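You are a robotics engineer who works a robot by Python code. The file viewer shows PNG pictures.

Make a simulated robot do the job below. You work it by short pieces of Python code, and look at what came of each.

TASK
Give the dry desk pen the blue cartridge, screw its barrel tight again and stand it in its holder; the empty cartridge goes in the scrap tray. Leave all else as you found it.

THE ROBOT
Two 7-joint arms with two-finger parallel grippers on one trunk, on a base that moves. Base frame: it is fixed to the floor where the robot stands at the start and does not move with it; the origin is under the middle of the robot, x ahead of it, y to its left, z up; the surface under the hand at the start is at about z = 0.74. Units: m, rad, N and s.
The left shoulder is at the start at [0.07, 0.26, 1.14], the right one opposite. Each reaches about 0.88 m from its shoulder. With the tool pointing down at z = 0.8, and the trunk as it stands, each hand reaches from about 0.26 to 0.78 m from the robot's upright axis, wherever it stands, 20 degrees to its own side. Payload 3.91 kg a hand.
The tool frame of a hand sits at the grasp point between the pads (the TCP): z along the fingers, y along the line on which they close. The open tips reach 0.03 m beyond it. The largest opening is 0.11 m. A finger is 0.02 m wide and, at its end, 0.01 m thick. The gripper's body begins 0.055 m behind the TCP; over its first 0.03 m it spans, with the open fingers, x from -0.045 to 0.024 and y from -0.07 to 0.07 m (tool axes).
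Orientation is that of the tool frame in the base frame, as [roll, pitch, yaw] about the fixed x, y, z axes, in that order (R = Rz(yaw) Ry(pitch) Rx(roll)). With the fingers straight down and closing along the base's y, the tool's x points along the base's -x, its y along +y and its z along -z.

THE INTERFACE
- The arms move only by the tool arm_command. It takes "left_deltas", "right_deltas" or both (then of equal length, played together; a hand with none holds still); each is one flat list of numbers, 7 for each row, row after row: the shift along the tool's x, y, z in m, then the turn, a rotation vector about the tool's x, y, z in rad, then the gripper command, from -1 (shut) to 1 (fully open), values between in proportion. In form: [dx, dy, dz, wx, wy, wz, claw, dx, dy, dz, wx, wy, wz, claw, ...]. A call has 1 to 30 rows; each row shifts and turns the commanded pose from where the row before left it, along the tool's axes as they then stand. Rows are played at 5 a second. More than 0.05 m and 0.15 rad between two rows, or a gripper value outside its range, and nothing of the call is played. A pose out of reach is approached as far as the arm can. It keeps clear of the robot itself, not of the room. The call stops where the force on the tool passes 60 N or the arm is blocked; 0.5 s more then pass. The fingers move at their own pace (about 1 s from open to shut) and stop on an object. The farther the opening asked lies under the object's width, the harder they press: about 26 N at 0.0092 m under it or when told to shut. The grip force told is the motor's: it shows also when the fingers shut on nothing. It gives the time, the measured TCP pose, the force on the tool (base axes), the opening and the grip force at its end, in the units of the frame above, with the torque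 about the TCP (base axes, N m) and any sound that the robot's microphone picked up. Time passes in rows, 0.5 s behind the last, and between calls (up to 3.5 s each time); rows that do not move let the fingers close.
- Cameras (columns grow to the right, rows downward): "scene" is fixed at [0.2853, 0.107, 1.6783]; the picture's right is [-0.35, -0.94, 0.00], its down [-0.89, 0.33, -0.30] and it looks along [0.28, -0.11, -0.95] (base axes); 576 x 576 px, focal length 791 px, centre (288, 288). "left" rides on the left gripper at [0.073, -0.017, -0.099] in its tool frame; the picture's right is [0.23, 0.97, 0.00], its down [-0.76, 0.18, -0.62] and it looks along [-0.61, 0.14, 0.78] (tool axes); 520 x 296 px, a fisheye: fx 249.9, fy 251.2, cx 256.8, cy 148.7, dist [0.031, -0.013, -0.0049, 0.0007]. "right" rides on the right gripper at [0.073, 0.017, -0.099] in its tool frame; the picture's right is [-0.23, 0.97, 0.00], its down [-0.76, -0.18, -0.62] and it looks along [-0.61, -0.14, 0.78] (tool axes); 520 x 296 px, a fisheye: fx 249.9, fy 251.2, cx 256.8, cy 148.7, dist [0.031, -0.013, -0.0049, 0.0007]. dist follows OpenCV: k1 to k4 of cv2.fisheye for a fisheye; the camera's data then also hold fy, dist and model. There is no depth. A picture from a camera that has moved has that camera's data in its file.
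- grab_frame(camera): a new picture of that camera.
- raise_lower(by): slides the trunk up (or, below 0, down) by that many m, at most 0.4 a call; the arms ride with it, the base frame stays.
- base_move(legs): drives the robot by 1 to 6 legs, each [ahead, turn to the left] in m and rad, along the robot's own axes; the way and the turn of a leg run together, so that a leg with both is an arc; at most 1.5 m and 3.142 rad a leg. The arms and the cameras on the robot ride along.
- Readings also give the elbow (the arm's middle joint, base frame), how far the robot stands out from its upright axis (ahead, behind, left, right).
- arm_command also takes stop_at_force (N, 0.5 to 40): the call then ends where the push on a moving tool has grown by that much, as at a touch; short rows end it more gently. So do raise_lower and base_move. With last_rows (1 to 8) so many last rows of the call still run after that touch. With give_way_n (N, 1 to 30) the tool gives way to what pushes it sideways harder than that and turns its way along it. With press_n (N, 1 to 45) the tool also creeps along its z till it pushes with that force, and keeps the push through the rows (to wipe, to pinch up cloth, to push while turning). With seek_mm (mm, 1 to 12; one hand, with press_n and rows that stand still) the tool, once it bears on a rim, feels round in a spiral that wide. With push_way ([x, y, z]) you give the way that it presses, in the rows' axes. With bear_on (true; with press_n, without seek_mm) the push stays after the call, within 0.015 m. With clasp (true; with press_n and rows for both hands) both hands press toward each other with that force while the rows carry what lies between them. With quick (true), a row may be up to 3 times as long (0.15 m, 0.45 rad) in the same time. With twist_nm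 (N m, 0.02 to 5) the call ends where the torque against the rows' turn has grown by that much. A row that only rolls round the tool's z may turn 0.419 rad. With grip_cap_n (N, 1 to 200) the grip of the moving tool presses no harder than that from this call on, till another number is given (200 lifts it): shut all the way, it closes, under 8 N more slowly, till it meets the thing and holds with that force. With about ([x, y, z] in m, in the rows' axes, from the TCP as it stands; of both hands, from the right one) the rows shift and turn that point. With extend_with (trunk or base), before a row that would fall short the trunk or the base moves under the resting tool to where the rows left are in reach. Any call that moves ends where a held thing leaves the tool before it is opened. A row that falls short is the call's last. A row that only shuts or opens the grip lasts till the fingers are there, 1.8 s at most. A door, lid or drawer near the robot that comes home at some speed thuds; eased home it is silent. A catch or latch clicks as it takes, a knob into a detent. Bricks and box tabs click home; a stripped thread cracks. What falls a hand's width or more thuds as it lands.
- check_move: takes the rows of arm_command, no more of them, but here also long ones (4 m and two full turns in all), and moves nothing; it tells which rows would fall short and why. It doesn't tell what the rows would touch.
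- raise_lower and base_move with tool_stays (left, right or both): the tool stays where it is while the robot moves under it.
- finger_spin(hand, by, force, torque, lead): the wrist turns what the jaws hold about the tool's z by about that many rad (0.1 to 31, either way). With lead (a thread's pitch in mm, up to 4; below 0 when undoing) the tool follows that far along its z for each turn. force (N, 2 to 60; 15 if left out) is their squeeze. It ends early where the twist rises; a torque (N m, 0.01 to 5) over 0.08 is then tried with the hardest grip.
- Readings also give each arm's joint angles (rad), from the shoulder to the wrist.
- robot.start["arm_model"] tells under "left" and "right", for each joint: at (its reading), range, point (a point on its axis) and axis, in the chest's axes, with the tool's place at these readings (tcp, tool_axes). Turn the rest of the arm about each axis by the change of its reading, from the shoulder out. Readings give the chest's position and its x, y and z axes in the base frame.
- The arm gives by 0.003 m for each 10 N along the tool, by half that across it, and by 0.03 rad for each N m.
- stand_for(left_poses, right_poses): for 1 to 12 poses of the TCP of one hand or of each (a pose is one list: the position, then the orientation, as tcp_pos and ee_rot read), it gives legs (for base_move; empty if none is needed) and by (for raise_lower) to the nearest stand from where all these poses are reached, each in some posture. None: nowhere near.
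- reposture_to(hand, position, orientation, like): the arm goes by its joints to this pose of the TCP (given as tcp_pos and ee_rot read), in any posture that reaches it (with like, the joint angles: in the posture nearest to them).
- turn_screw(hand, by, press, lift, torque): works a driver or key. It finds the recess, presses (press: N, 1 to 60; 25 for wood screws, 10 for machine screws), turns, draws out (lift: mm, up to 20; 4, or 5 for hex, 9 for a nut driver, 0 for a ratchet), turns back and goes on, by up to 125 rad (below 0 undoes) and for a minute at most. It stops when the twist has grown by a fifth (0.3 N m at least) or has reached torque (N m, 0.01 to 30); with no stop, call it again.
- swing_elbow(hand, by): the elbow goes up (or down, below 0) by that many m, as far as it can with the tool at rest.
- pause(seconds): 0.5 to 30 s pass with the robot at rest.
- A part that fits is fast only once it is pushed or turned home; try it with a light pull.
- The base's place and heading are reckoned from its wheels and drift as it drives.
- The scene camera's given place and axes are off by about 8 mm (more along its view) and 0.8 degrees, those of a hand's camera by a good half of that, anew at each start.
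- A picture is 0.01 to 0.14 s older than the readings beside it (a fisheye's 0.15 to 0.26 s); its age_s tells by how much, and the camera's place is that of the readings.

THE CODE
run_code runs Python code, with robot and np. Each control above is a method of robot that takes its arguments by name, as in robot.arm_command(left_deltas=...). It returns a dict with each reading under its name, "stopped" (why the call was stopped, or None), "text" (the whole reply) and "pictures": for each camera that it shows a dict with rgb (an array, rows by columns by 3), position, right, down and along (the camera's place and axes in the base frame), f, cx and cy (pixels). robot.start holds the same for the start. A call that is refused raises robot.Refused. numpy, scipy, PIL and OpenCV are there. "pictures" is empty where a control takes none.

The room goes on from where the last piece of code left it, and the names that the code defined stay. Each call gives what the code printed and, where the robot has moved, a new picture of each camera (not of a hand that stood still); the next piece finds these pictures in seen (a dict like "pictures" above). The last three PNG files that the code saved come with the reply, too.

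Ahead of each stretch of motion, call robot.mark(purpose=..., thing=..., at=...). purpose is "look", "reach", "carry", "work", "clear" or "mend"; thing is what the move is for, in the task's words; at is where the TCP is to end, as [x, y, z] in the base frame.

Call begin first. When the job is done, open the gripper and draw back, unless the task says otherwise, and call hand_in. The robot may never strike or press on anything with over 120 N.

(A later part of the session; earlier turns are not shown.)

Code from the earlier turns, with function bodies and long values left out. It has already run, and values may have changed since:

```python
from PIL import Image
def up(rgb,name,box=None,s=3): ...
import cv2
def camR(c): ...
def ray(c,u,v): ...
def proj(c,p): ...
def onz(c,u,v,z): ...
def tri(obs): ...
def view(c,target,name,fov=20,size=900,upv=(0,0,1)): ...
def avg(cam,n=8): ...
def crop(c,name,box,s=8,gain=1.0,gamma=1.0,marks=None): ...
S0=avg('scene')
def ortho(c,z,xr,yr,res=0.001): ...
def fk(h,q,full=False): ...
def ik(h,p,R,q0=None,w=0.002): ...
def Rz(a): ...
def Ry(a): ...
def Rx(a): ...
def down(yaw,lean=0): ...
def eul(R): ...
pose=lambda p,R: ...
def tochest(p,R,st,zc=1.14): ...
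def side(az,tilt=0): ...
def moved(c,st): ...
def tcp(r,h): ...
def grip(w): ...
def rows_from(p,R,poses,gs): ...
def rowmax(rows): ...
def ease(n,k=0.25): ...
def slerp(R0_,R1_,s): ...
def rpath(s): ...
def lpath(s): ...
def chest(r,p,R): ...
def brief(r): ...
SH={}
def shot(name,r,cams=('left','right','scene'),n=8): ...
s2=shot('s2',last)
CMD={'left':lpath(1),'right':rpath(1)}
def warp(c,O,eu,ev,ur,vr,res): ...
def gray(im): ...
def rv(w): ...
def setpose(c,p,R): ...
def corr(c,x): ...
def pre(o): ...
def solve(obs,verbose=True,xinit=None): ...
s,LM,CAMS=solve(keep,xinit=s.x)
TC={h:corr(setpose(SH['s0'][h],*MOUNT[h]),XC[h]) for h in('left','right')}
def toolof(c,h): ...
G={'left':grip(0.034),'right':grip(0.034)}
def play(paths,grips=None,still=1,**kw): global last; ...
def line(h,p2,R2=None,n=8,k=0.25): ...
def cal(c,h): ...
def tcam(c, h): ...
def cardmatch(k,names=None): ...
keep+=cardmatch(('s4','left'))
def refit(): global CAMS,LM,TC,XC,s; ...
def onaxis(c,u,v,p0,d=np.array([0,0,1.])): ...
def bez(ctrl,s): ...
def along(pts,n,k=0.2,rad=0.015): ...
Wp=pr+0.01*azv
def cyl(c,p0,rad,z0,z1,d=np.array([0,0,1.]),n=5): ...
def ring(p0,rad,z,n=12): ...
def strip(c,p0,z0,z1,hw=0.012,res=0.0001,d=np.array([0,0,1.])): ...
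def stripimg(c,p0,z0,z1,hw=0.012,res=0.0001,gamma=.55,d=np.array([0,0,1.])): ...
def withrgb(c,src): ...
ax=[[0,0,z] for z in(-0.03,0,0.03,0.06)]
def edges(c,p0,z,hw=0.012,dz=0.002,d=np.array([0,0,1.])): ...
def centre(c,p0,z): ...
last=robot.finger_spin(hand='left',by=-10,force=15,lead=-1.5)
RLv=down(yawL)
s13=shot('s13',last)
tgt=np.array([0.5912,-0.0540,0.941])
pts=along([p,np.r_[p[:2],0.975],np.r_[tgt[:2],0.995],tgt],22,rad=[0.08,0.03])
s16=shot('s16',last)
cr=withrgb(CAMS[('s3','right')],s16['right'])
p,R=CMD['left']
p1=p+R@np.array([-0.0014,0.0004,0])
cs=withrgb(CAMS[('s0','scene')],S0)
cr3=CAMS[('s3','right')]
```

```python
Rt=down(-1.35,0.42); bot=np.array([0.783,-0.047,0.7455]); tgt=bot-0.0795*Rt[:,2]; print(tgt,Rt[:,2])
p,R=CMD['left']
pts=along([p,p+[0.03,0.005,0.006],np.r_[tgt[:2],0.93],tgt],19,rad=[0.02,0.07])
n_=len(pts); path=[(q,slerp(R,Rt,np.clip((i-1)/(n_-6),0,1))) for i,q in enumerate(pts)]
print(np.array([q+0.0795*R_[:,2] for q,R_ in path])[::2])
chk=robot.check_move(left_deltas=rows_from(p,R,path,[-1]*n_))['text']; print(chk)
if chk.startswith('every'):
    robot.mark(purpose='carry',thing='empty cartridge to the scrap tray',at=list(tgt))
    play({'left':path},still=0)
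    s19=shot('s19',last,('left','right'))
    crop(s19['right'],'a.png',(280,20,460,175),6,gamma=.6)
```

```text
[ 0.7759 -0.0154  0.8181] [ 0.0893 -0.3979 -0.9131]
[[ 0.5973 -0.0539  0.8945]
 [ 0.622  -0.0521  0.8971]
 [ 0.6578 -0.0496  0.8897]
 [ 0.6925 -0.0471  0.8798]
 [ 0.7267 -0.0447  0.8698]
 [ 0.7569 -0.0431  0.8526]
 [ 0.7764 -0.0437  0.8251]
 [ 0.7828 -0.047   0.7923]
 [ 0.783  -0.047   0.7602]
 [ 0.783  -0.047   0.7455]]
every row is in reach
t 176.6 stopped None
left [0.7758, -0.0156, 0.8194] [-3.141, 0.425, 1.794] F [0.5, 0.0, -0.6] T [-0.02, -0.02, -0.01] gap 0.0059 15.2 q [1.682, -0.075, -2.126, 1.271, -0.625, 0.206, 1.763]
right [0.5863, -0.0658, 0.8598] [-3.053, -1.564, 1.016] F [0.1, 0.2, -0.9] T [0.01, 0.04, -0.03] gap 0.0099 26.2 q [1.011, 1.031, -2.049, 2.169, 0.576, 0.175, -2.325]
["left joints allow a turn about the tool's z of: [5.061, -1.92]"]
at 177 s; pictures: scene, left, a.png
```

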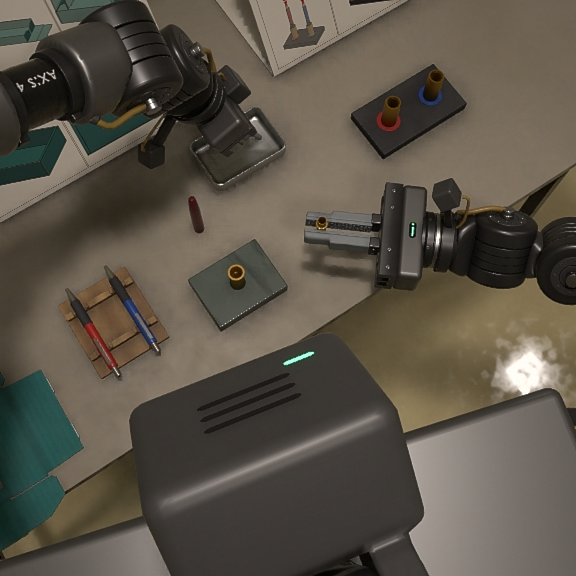

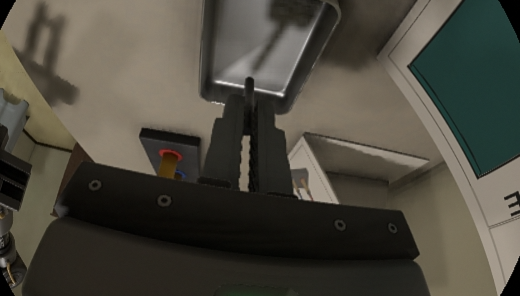

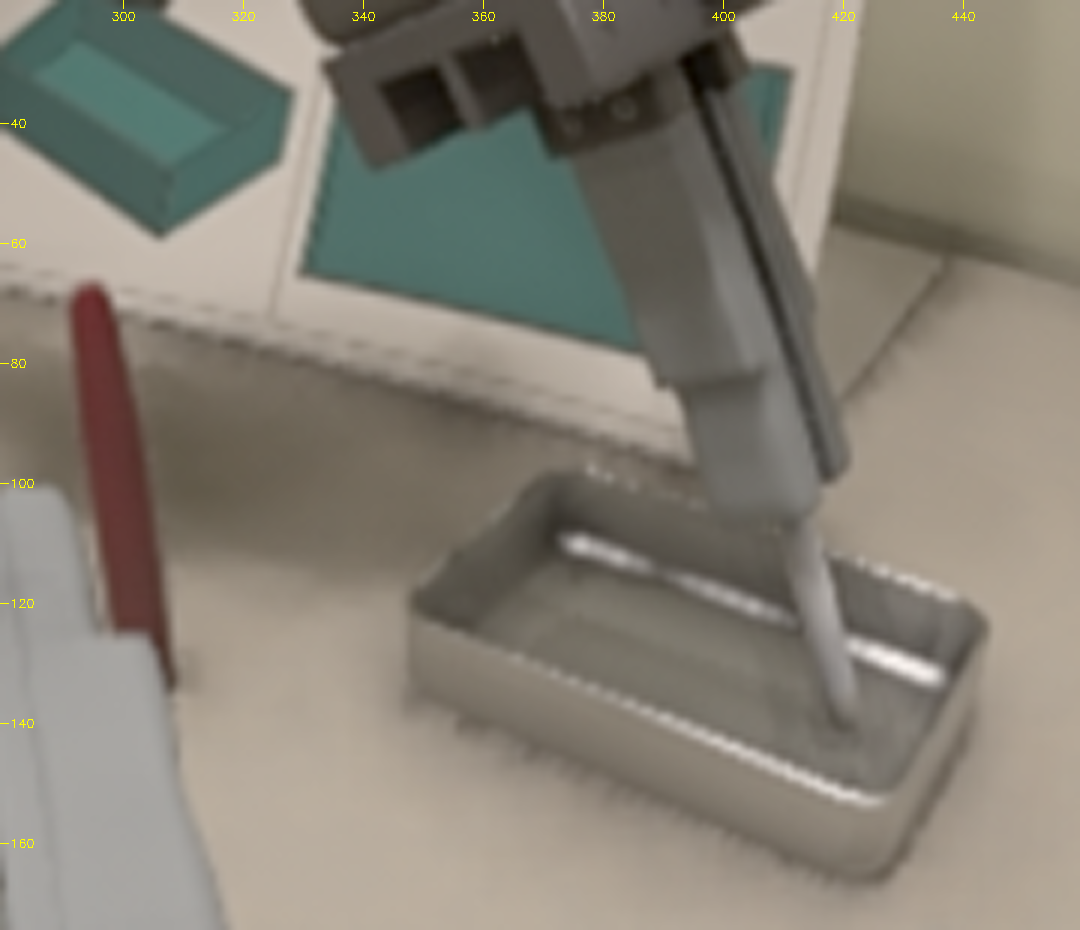

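```python
robot.mark(purpose='clear',thing='empty cartridge',at=list(CMD['left'][0]))
play({'left':[CMD['left']]},{'left':grip(0.024)},still=1)
blue=(LM['btop']+LM['bbase'])/2; tgt=np.r_[blue[:2],0.868]; print(tgt)
p,R=CMD['left']
pts=along([p,p+[-0.012,0.03,0.12],[0.725,0.40,0.95],np.r_[tgt[:2],0.935],tgt],28,rad=[0.07,0.15,0.045],k=0.15)
n_=len(pts); path=[(q,slerp(R,RLv,np.clip((i+1)/14,0,1))) for i,q in enumerate(pts)]
print(np.array(pts)[::2]); rows=rows_from(p,R,path,[0]*n_); print(rowmax(rows))
chk=robot.check_move(left_deltas=rows)['text']; print(chk)
if chk.startswith('every'):
    robot.mark(purpose='reach',thing='blue cartridge',at=list(tgt))
    play({'left':path},still=2)
    s20=shot('s20',last)
    cl=cal(s20['left'],'left')
    crop(cl,'a.png',(200,40,310,150),9,gamma=.6,marks=list(proj(cl,[LM['btop'],LM['bbase']])))
    crop(s20['scene'],'b.png',(180,95,300,200),8,gamma=.8)
```

```text
t 177.5 stopped None
left [0.775, -0.0159, 0.8189] [-3.141, 0.425, 1.794] F [-0.1, -1.0, 0.2] T [-0.02, -0.03, -0.03] gap 0.0238 0.1 q [1.682, -0.073, -2.126, 1.274, -0.625, 0.202, 1.763]
right [0.5863, -0.0657, 0.8598] [-3.045, -1.564, 1.005] F [0.2, 0.0, 0.7] T [0.02, 0.01, -0.04] gap 0.0099 25.2 q [1.011, 1.031, -2.049, 2.169, 0.576, 0.175, -2.325]
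["left joints allow a turn about the tool's z of: [5.061, -1.92]"]
[0.793  0.6446 0.868 ]
[[ 0.7751 -0.0133  0.8264]
 [ 0.7712 -0.0037  0.8648]
 [ 0.7643  0.0251  0.9193]
 [ 0.757   0.0834  0.9402]
 [ 0.7506  0.1467  0.9422]
 [ 0.7442  0.2099  0.9441]
 [ 0.7381  0.2732  0.946 ]
 [ 0.7355  0.3368  0.9471]
 [ 0.7378  0.4003  0.9469]
 [ 0.7458  0.4634  0.9453]
 [ 0.7598  0.5253  0.9423]
 [ 0.7768  0.5865  0.9386]
 [ 0.7916  0.6395  0.9156]
 [ 0.793   0.6446  0.8766]]
(np.float64(0.0318), np.float64(0.0495), 28)
every row is in reach
t 183.6 stopped None
left [0.792, 0.6439, 0.8673] [-3.14, 0.005, 2.346] F [-0.6, -0.1, 0.4] T [0.01, 0.0, -0.01] gap 0.0238 0.1 q [1.864, 0.831, -2.339, 1.035, -1.18, 0.447, 1.045]
right [0.5864, -0.0655, 0.8599] [-3.081, -1.564, 1.045] F [0.2, 0.2, 1.1] T [0.03, -0.02, 0.01] gap 0.0099 26.0 q [1.014, 1.035, -2.049, 2.175, 0.574, 0.171, -2.325]
["left joints allow a turn about the tool's z of: [4.189, -2.094]"]
at 184 s; pictures: scene, left, a.png, b.png
```

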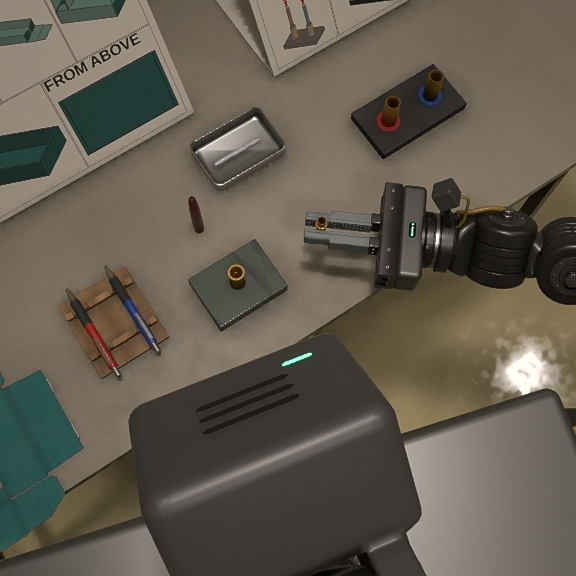

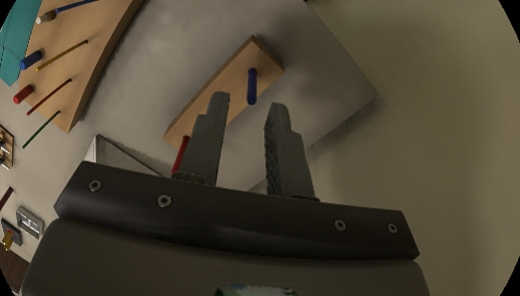

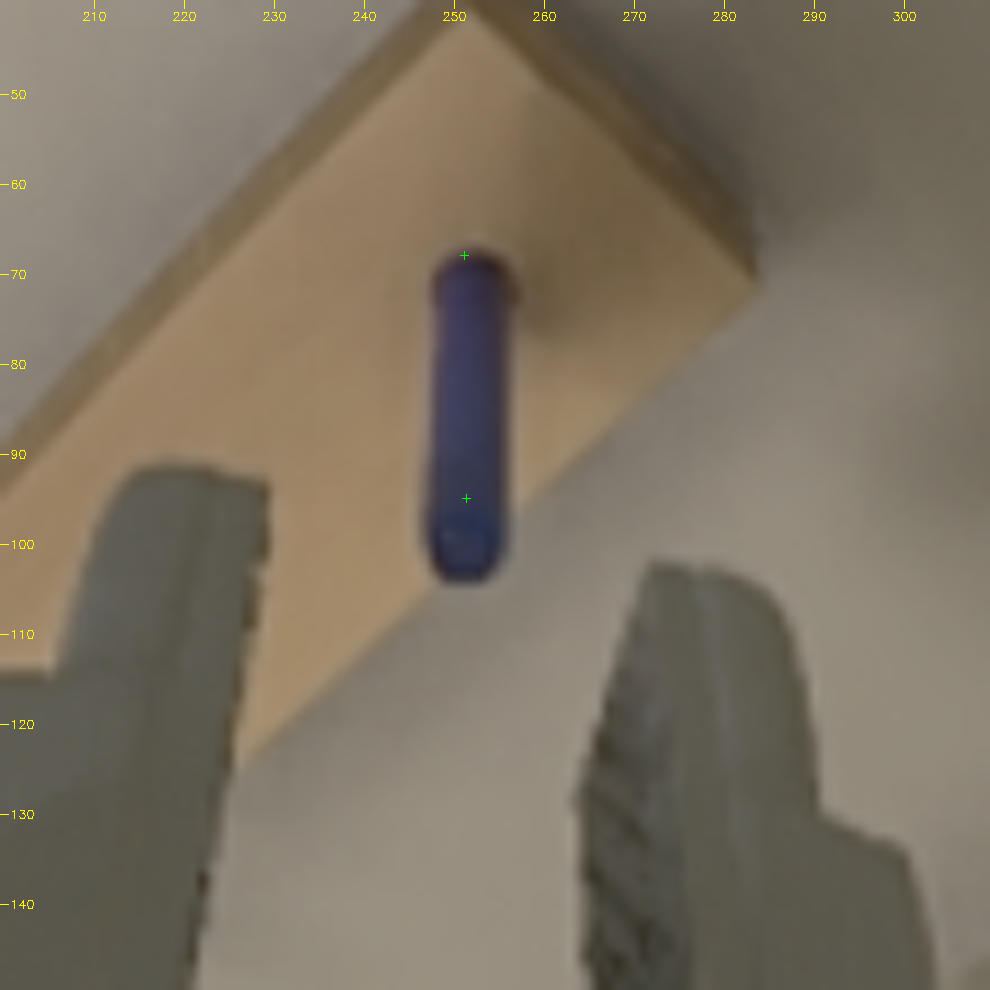

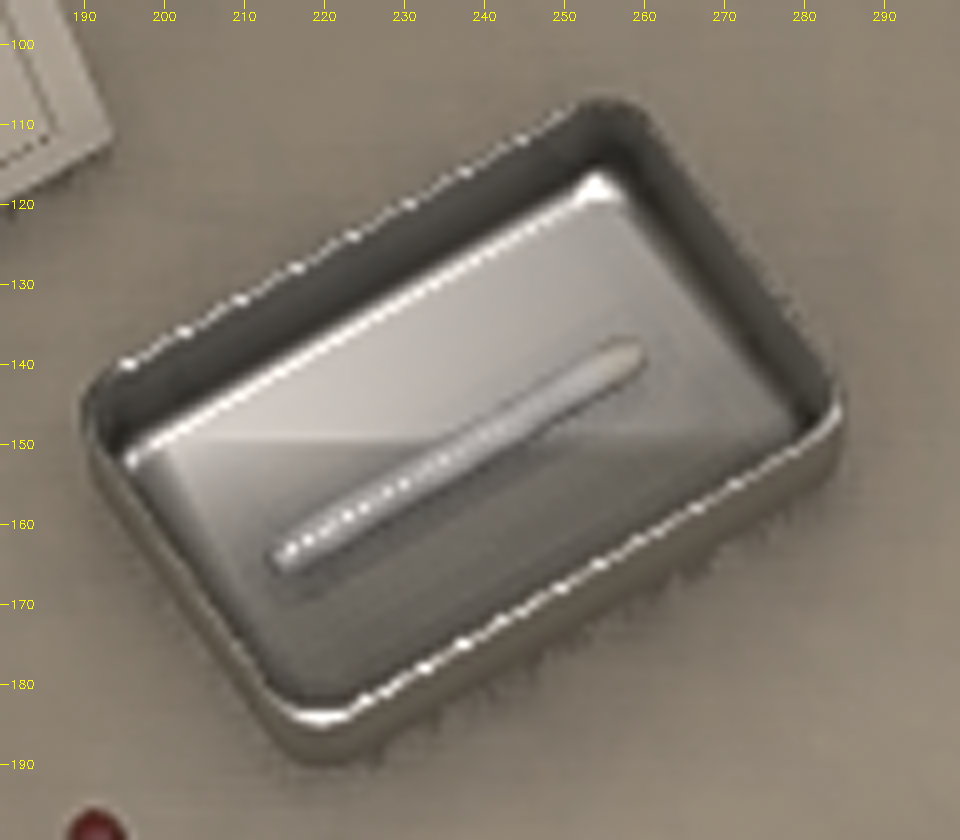

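```python
cl=cal(s20['left'],'left'); pl,Rl=toolof(cl,'left'); print(pl,eul(Rl))
crop(s2['left'],'a.png',(450,25,520,95),12,gamma=.6,marks=proj(CAMS[('s2','left')],[LM['btop'],LM['bbase'],LM['rtop'],LM['rbase']]))
for nm,uv in(('btop',(251.1,100)),('bbase',(252.3,71.5))):
    q,e=tri([(CAMS[(o[0],o[1])],o[3],o[4]) for o in keep if o[2]==nm]+[(cl,*uv)]); print(nm,q,e,Rl.T@(q-pl))
    q=onz(cl,*uv,LM[nm][2]); print('   onz',q,Rl.T@(q-pl))
```

```text
[0.7931 0.6428 0.8673] [-3.1396  0.0053  2.3442]
btop [0.7942 0.6438 0.8197] [array([-0.7,  0.9]), array([-0.1, -0.2]), array([-0.6, -2.6])] [0.0002 0.0016 0.0476]
   onz [0.7966 0.6427 0.8187] [-0.0022  0.0026  0.0486]
bbase [0.7936 0.6438 0.7674] [array([-0.3,  0.7]), array([ 0.2, -0.2]), array([-0.9, -2.3])] [0.0009 0.0012 0.0999]
   onz [0.7959 0.6431 0.7669] [-0.0012  0.0025  0.1004]
at 184 s; pictures: a.png
```

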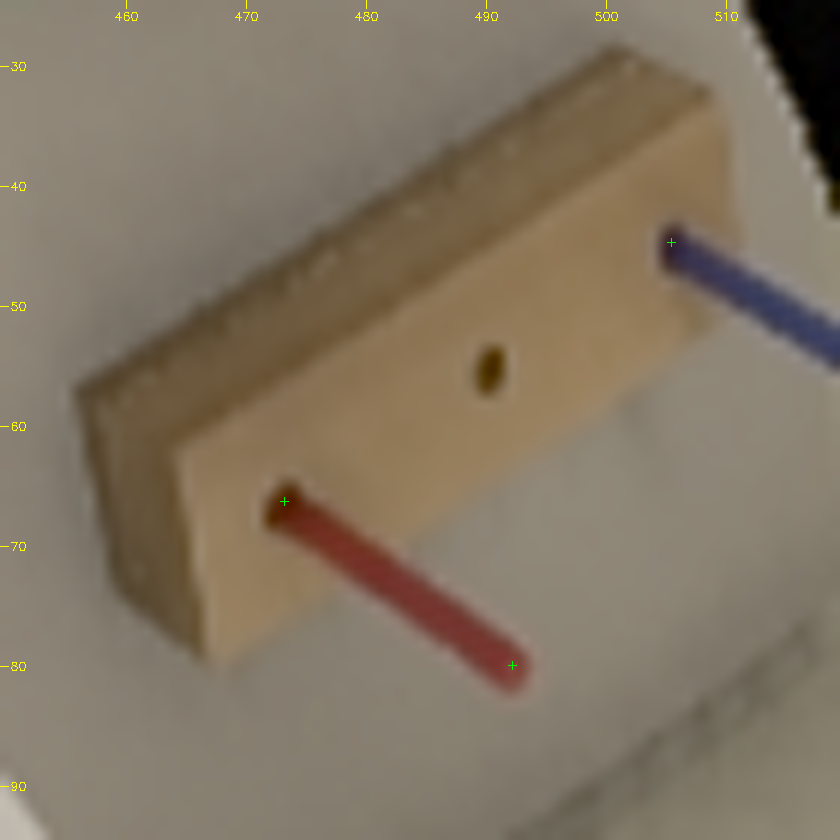

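```python
p,R=CMD['left']; tgt=p+R@np.array([-0.0015,0.0025,0.050])
path=[(p+(tgt-p)*np.array([min(1,s_*2.5),min(1,s_*2.5),s_]),R) for s_ in ease(7)]
robot.mark(purpose='reach',thing='blue cartridge',at=list(tgt))
play({'left':path},{'left':[grip(0.024)]*2+[grip(0.016)]*5},still=2)
s21=shot('s21',last,('left',))
crop(s21['left'],'a.png',(200,60,300,170),9,gamma=.55,marks=proj(TC['left'],ax))
```

```text
t 185.5 stopped None
left [0.7945, 0.646, 0.8169] [-3.139, 0.005, 2.348] F [-0.5, -0.3, -0.1] T [-0.03, -0.04, -0.03] gap 0.0161 0.1 q [1.702, 0.82, -2.241, 0.946, -1.136, 0.403, 1.014]
right [0.5863, -0.0656, 0.8599] [-3.078, -1.563, 1.041] F [0.4, 0.2, -0.2] T [0.0, 0.05, 0.02] gap 0.0099 26.3 q [1.005, 1.028, -2.051, 2.164, 0.579, 0.178, -2.327]
["left joints allow a turn about the tool's z of: [4.189, -2.269]"]
at 186 s; pictures: scene, left, a.png
```

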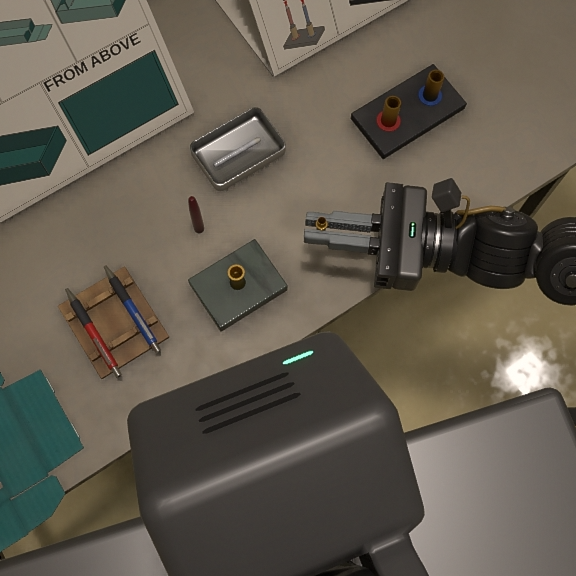

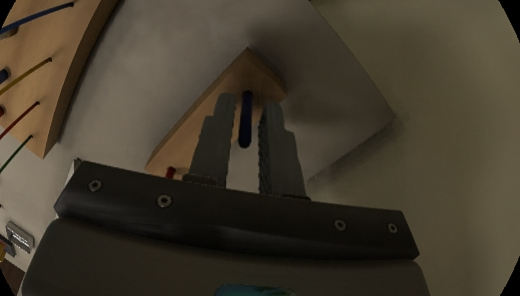

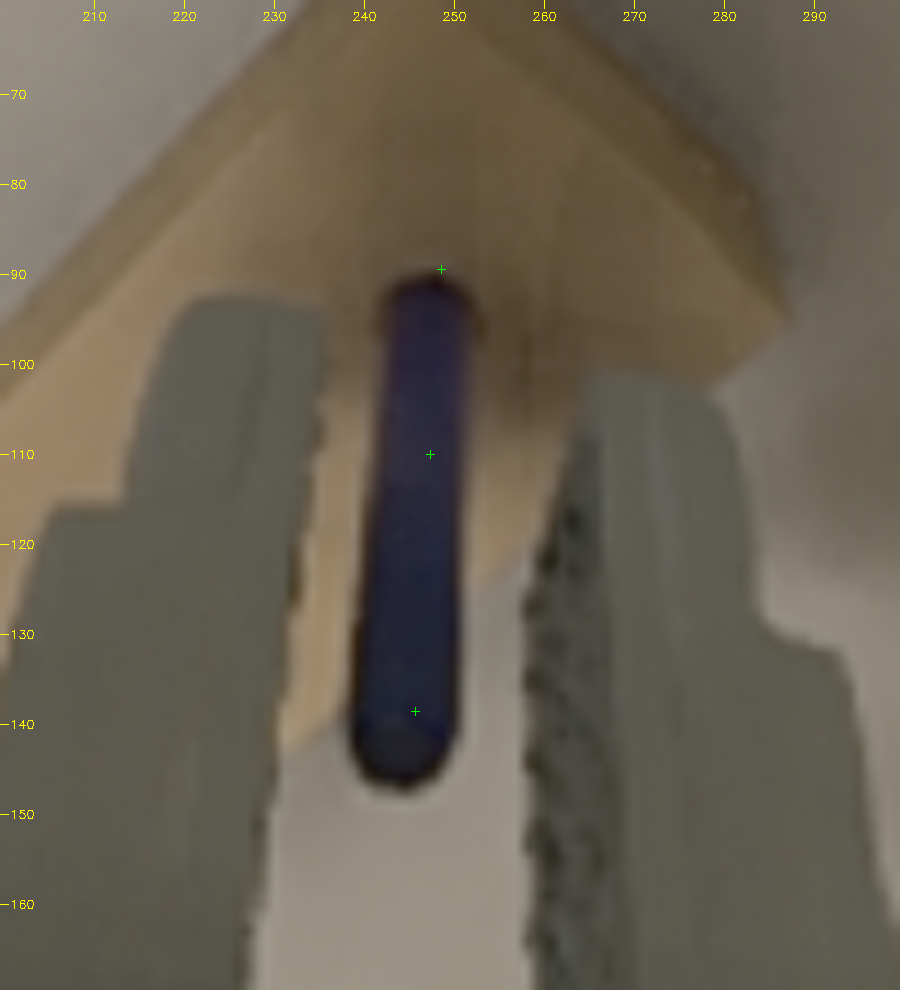

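```python
p,R=CMD['left']; p1=p+R@np.array([-0.0005,-0.0005,0])
play({'left':[(p1,R),(p1,R)]},{'left':[G['left'],-1]},still=1,grip_cap_n=15)
if 0.004<last['left_finger_gap']<0.008:
    s22=shot('s22',last,('left',))
    tgt=np.array([0.5915,-0.0545,0.9635])
    pts=along([p1,np.r_[p1[:2],0.985],np.r_[tgt[:2],0.985],tgt],30,rad=[0.11,0.02],k=0.2)
    print(np.array(pts)[::2]); path=[(q,R) for q in pts]; rows=rows_from(p1,R,path,[-1]*30); print(rowmax(rows))
    print(robot.check_move(left_deltas=rows)['text'])
    crop(s22['left'],'a.png',(200,60,300,170),9,gamma=.55,marks=proj(TC['left'],ax))
```

```text
t 187.0 stopped None
left [0.7957, 0.6448, 0.8167] [-3.137, 0.005, 2.348] F [0.1, -0.3, 0.6] T [0.01, 0.02, -0.02] gap 0.0068 21.4 q [1.702, 0.819, -2.239, 0.946, -1.136, 0.403, 1.016]
right [0.5863, -0.0656, 0.8598] [-3.066, -1.564, 1.028] F [-0.1, 0.4, 0.3] T [-0.01, 0.0, 0.0] gap 0.0099 26.2 q [1.005, 1.028, -2.051, 2.164, 0.579, 0.178, -2.327]
["left joints allow a turn about the tool's z of: [4.189, -2.269]"]
[[ 0.7958  0.6445  0.8259]
 [ 0.7958  0.6445  0.8586]
 [ 0.7946  0.6405  0.9135]
 [ 0.7843  0.6052  0.9681]
 [ 0.7662  0.5432  0.9848]
 [ 0.7472  0.4783  0.985 ]
 [ 0.7282  0.4134  0.985 ]
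 [ 0.7093  0.3485  0.985 ]
 [ 0.6903  0.2836  0.985 ]
 [ 0.6714  0.2187  0.985 ]
 [ 0.6524  0.1538  0.985 ]
 [ 0.6334  0.0889  0.985 ]
 [ 0.6145  0.0241  0.985 ]
 [ 0.599  -0.0289  0.985 ]
 [ 0.5917 -0.0539  0.9713]]
(np.float64(0.0338), np.float64(0.0), 30)
every row is in reach
at 187 s; pictures: scene, left, a.png
```

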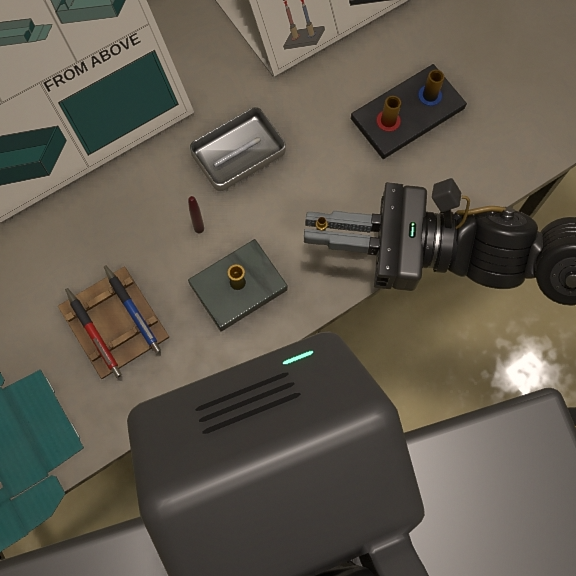

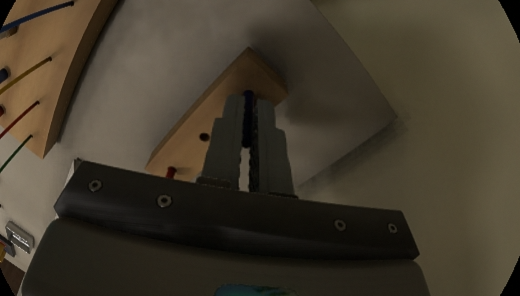

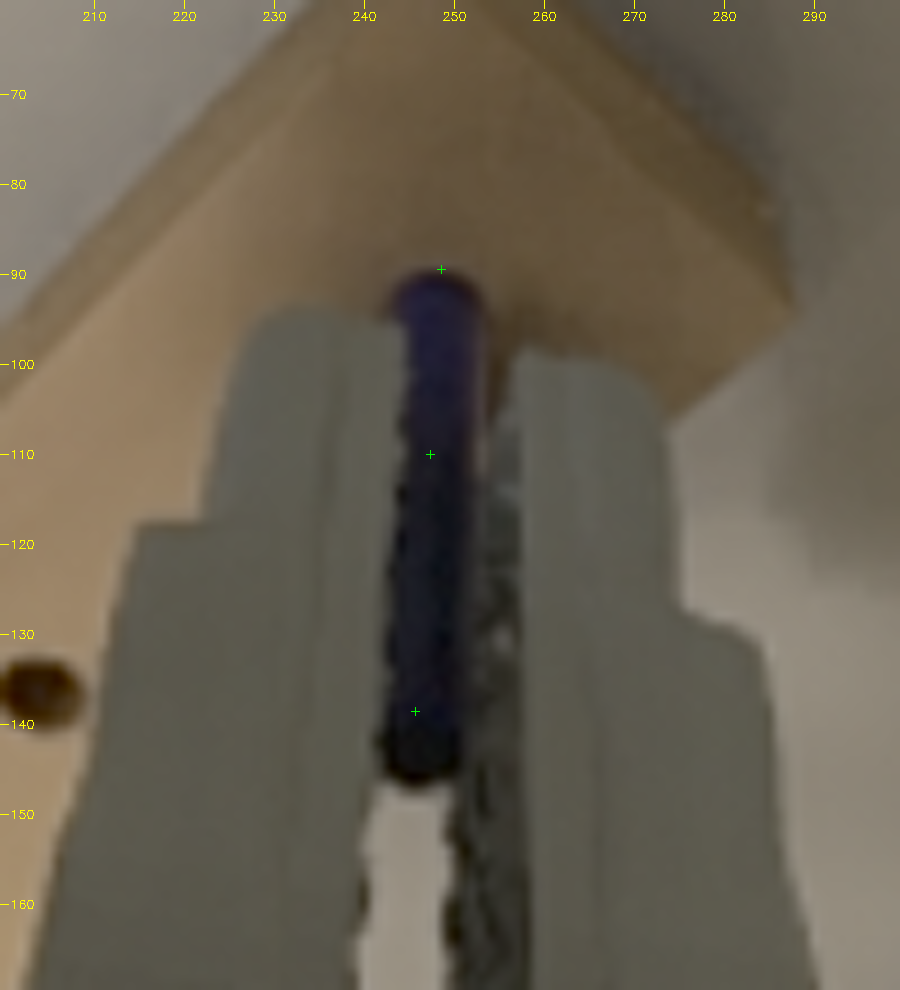

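```python
robot.mark(purpose='carry',thing='blue cartridge',at=list(tgt))
play({'left':path},still=0)
last=robot.pause(seconds=0.5)
s23=shot('s23',last)
cr=withrgb(CAMS[('s3','right')],s23['right'])
crop(cr,'a.png',(215,0,295,130),9,gamma=.55,marks=proj(cr,[np.r_[Wp[:2],z] for z in(0.88,0.89,0.9,0.91,0.92)]))
crop(s23['left'],'b.png',(220,55,280,155),11,gamma=.55,marks=proj(TC['left'],ax))
brief(last)
```

```text
t 193.5 stopped None
left [0.5913, -0.0536, 0.9641] [-3.139, 0.003, 2.348] F [0.8, 0.2, -0.6] T [0.01, -0.01, -0.01] gap 0.0068 20.8 q [2.037, -0.344, -1.796, 1.527, -1.192, 0.45, 2.74]
right [0.5863, -0.0658, 0.8598] [-3.053, -1.563, 1.014] F [0.4, 0.2, -0.5] T [-0.03, -0.01, -0.01] gap 0.0099 25.9 q [1.009, 1.03, -2.049, 2.168, 0.578, 0.176, -2.327]
["left joints allow a turn about the tool's z of: [0.698, -0.349]"]
t 194.0 stopped None
left [0.5915, -0.0538, 0.9638] [-3.139, 0.003, 2.348] F [0.2, 0.5, 0.1] T [0.02, -0.02, -0.01] gap 0.0068 21.4 q [2.037, -0.344, -1.798, 1.527, -1.192, 0.449, 2.738]
right [0.5863, -0.0658, 0.8598] [-3.053, -1.564, 1.016] F [0.2, -0.1, -0.1] T [0.0, 0.03, 0.0] gap 0.0099 25.9 q [1.009, 1.03, -2.049, 2.168, 0.578, 0.176, -2.327]
at 194 s; pictures: scene, left, a.png, b.png
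```

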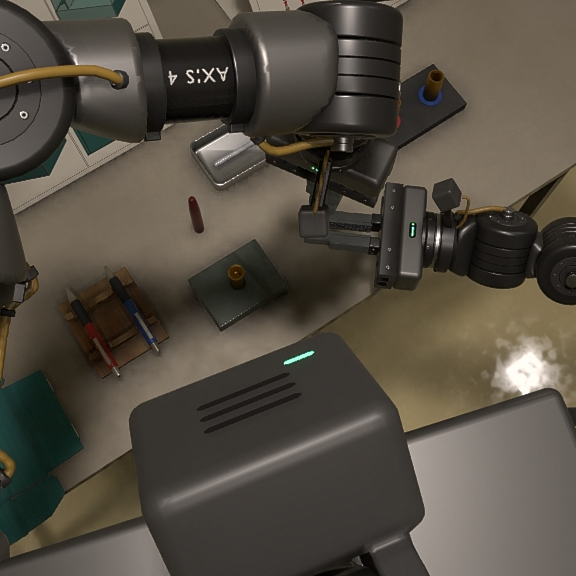

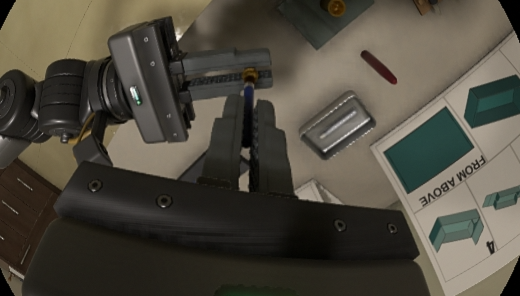

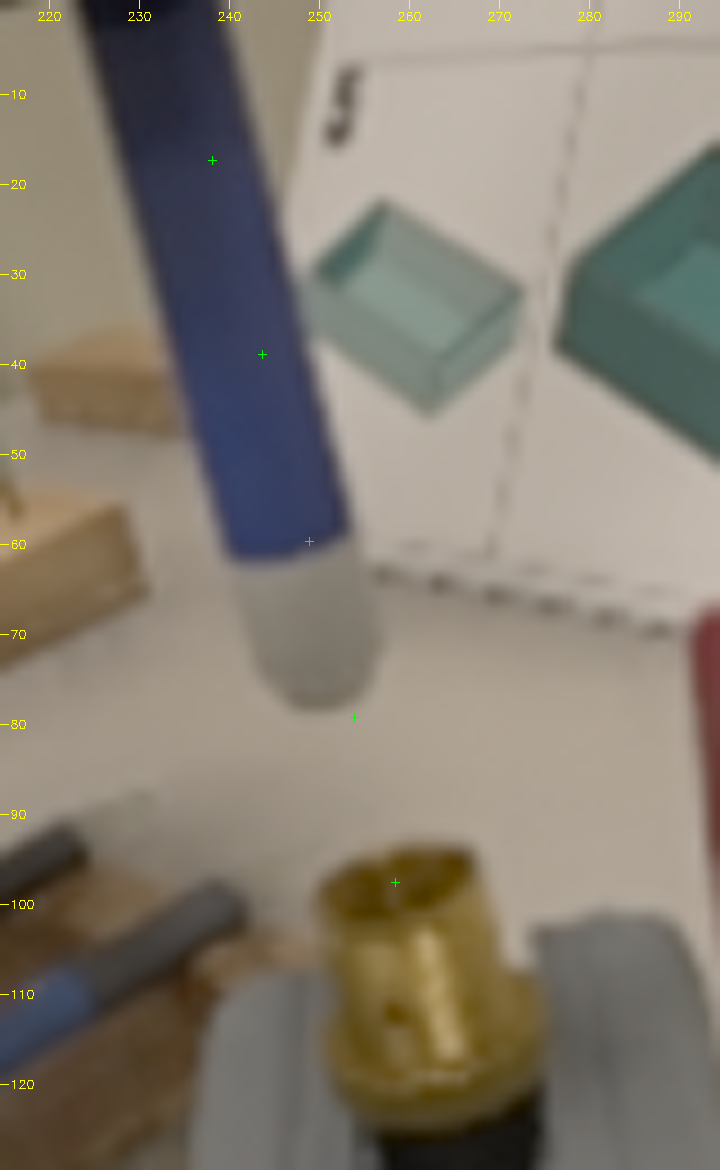

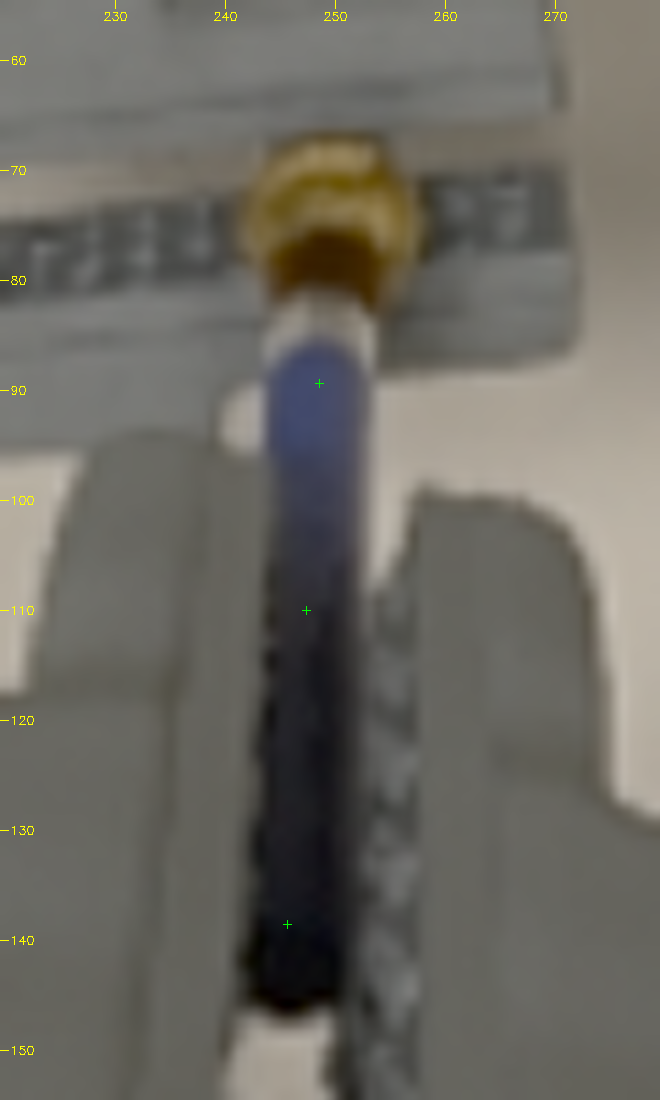

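```python
cr3=CAMS[('s3','right')]
def ctr2(c,p0,z,w=0.0033,rng=0.004,d=np.array([0,0,1.])):
    im,zs,ws,sd=strip(c,p0,z-0.0015,z+0.0015,0.014,0.00005,d); m=im.mean(0); g=np.linalg.norm(np.gradient(cv2.GaussianBlur(m[None],(0,0),3)[0],axis=0),axis=1)
    best=None
    for c0 in np.arange(-rng,rng,0.00005):
        for ww in np.arange(w-0.0004,w+0.0005,0.00005):
            a_,b_=np.interp([c0-ww,c0+ww],ws,g); sc=np.sqrt(a_*b_)
            if best is None or sc>best[0]: best=(sc,c0,ww)
    return round(best[1]*1000,2),round(best[2]*2000,2)
for k in('s12','s23'):
    c=withrgb(cr3,SH[k]['right']); print(k,[(z,)+tuple(map(float,ctr2(c,Wp,z))) for z in(0.889,0.895,0.902,0.91,0.917,0.923)])
c=withrgb(cr3,s23['right']); print('collar',ctr2(c,Wp,0.878,0.0046),ctr2(c,Wp,0.8695,0.0063), strip(c,Wp,.9,.901)[3])
Image.fromarray(np.hstack([stripimg(withrgb(cr3,SH[k]['right']),Wp,0.86,0.925,res=0.00006) for k in('s12','s18','s23')])).save('a.png')
zax=np.array([0,0,-1.])
def stripL(k,z0,z1):
    c=tcam(SH[k]['left'],'left'); im,zs,ws,sd=strip(c,np.zeros(3),z0,z1,0.012,0.00006); im=np.ascontiguousarray((255*(np.clip(im,0,255)/255)**.55).astype(np.uint8))
    for w in(-0.005,0,0.005): im[::8,int(round((w+0.012)/0.00006))]=(0,255,0)
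    for z in np.arange(np.ceil(z0*100)/100,z1,0.01):
        r_=int(round((z1-z)/0.00006)); cv2.putText(im,'-%.2f'%z,(0,r_+4),0,.35,(255,255,0),1)
    print(sd); return im
Image.fromarray(np.hstack([stripL(k,0.045,0.115) for k in('s17','s18','s23')])).save('b.png')
```

```text
s12 [(0.889, 0.05, 6.9), (0.895, -0.1, 6.7), (0.902, 0.15, 6.8), (0.91, 0.15, 7.6), (0.917, -0.2, 7.2), (0.923, -0.2, 7.0)]
s23 [(0.889, -3.0, 7.2), (0.895, -0.95, 6.8), (0.902, -1.0, 6.9), (0.91, -1.0, 6.6), (0.917, -0.95, 6.9), (0.923, -1.0, 6.8)]
collar (np.float64(-0.05), np.float64(9.5)) (np.float64(-0.0), np.float64(12.9)) [ 0.9349 -0.3548  0.    ]
[ 0.1607  0.987  -0.    ]
[ 0.1607  0.987  -0.    ]
[ 0.1607  0.987  -0.    ]
at 194 s; pictures: a.png, b.png
```

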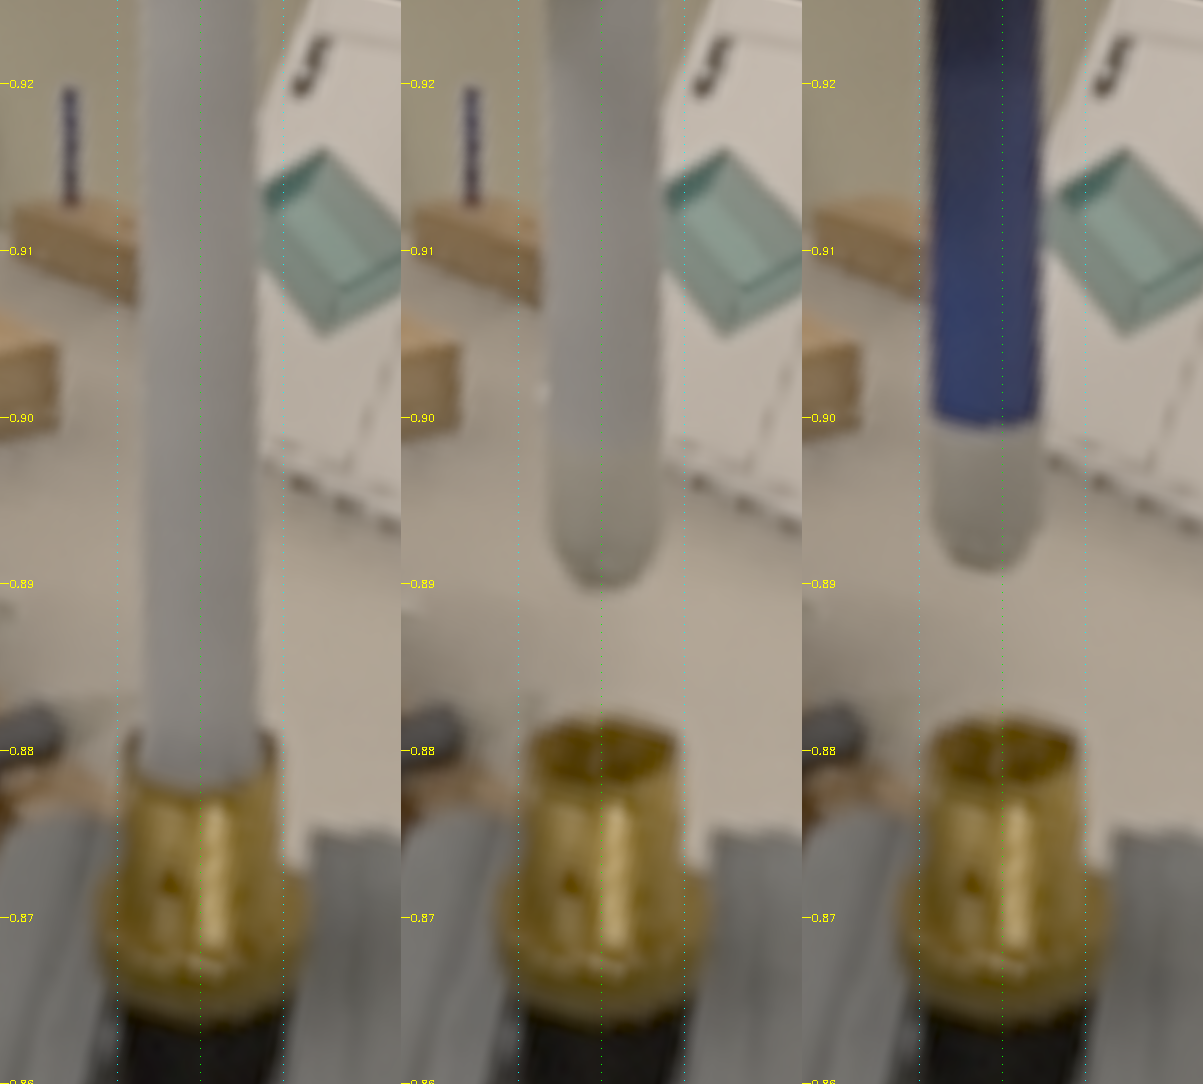

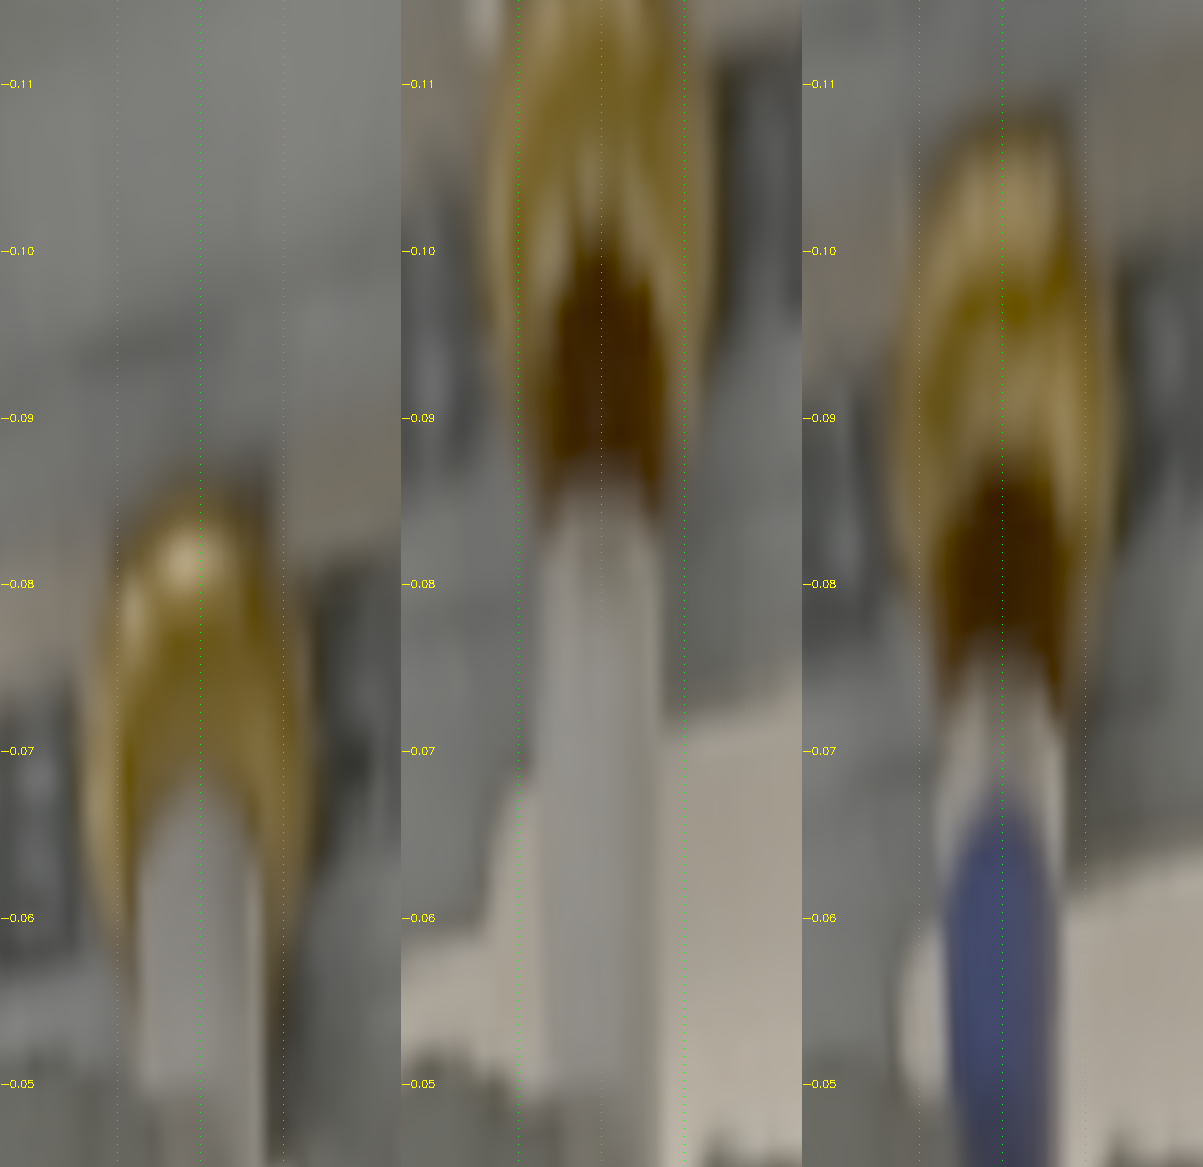

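```python
p,R=CMD['left']; dl=np.array([0.00095,-0.00045,0]); Z23=last['left_tcp_pos'][2]; P23=p+dl
zs=np.cumsum([0.002,0.003,0.002]+[0.0015]*4+[0.002]*5+[0.0012]*8)
path=[(p+dl*min(1,(i+1)/2)+[0,0,-z],R) for i,z in enumerate(zs)]; print(zs[-1])
robot.mark(purpose='work',thing='blue cartridge',at=list(path[-1][0]))
play({'left':path},still=0,stop_at_force=4)
print('descended',Z23-last['left_tcp_pos'][2])
s24=shot('s24',last,('left','right'))
Image.fromarray(np.hstack([stripimg(withrgb(cr3,SH[k]['right']),Wp,0.82,0.925,res=0.0001) for k in('s17','s23','s24')])).save('a.png')
crop(s24['left'],'b.png',(220,55,280,155),11,gamma=.55,marks=proj(TC['left'],ax))
```

```text
0.032600000000000004
t 198.3 stopped stopped in row 19 (left hand): the force on the tool changed by as much as was asked; the commanded pose now lies on the row's line, as far along as the tool got
left [0.5914, -0.0559, 0.9371] [-3.139, 0.003, 2.348] F [0.5, 0.6, -0.8] T [-0.01, 0.0, -0.01] gap 0.0068 21.1 q [1.979, -0.358, -1.829, 1.522, -1.176, 0.398, 2.74]
right [0.587, -0.0654, 0.8593] [-3.087, -1.566, 1.048] F [-0.1, -0.4, 0.3] T [0.01, -0.02, -0.04] gap 0.0099 26.2 q [1.007, 1.03, -2.049, 2.162, 0.579, 0.18, -2.327]
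["left joints allow a turn about the tool's z of: [0.698, -0.349]", "stopped in row 19 (left hand): the force on the tool changed by as much as was asked; the commanded pose now lies on the row's line, as far along as the tool got"]
descended 0.026699999999999946
at 198 s; pictures: scene, left, a.png, b.png
```

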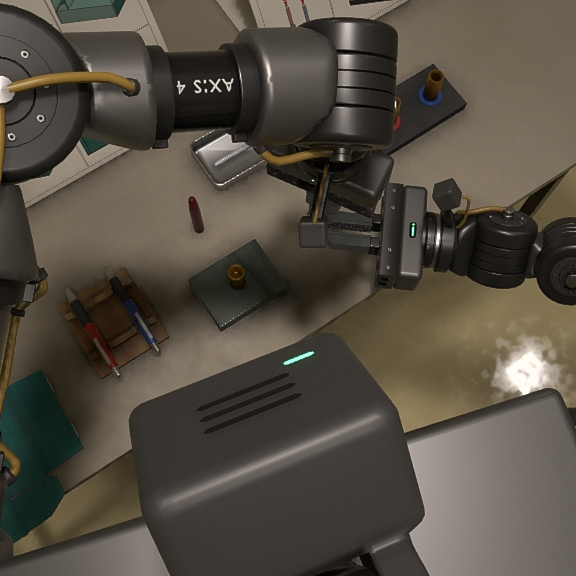

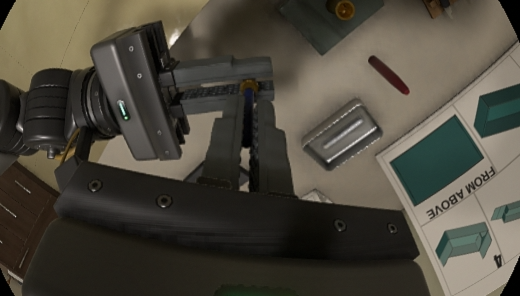

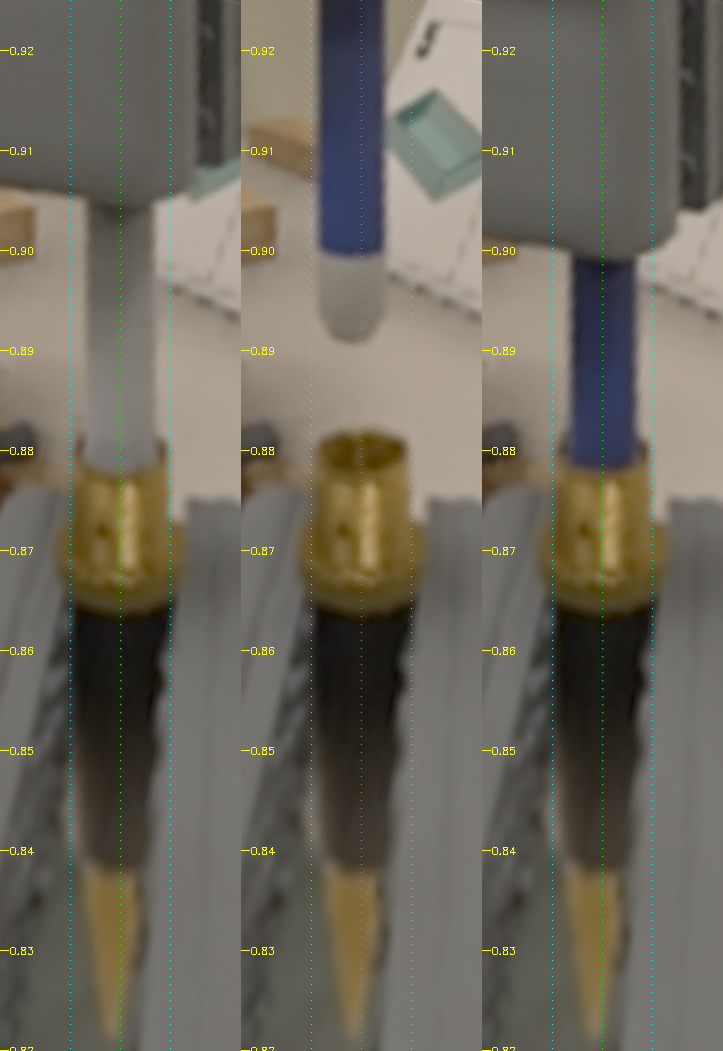

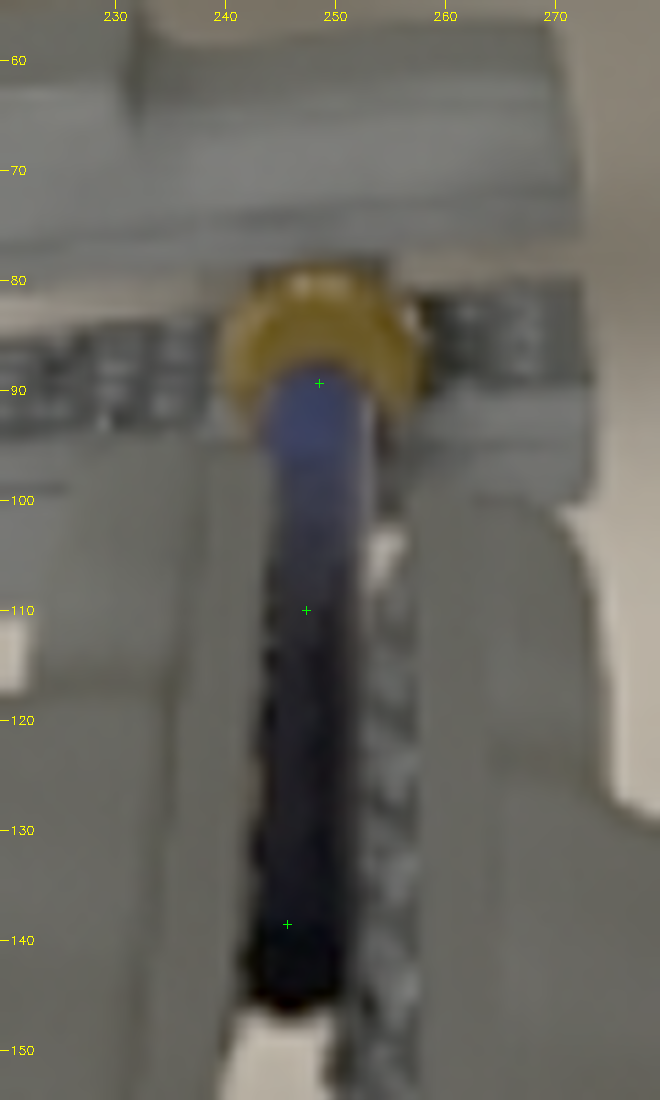

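```python
CMD['left']=(np.r_[P23[:2],last['left_tcp_pos'][2]],R)
p,R=CMD['left']
path=[(p+[0,0,-z],R) for z in np.cumsum([0.0015]*3+[0.001]*14)]
play({'left':path},still=0,stop_at_force=20)
print('descended',Z23-last['left_tcp_pos'][2],'rel',last['left_tcp_pos'][2]-last['right_tcp_pos'][2])
s25=shot('s25',last,('left','right'))
Image.fromarray(np.hstack([stripimg(withrgb(cr3,SH[k]['right']),Wp,0.82,0.925,res=0.0001) for k in('s17','s24','s25')])).save('a.png')
Image.fromarray(np.hstack([crop(SH[k]['left'],None,(220,55,280,155),9,gamma=.55,marks=proj(TC['left'],ax)) for k in('s17','s24','s25')])).save('b.png')
```

```text
t 202.0 stopped None
left [0.5931, -0.0529, 0.9273] [-3.137, 0.003, 2.348] F [-1.1, -0.6, 18.4] T [0.0, 0.08, -0.01] gap 0.0068 21.3 q [1.955, -0.358, -1.84, 1.524, -1.171, 0.374, 2.74]
right [0.5855, -0.066, 0.8558] [-3.016, -1.555, 0.979] F [1.5, -0.2, -18.4] T [-0.17, 0.09, -0.01] gap 0.0099 25.9 q [1.005, 1.028, -2.053, 2.157, 0.576, 0.176, -2.325]
["left joints allow a turn about the tool's z of: [0.698, -0.349]", 'heard: snap']
descended 0.03649999999999998 rel 0.07150000000000001
at 202 s; pictures: scene, right, left, a.png, b.png
```

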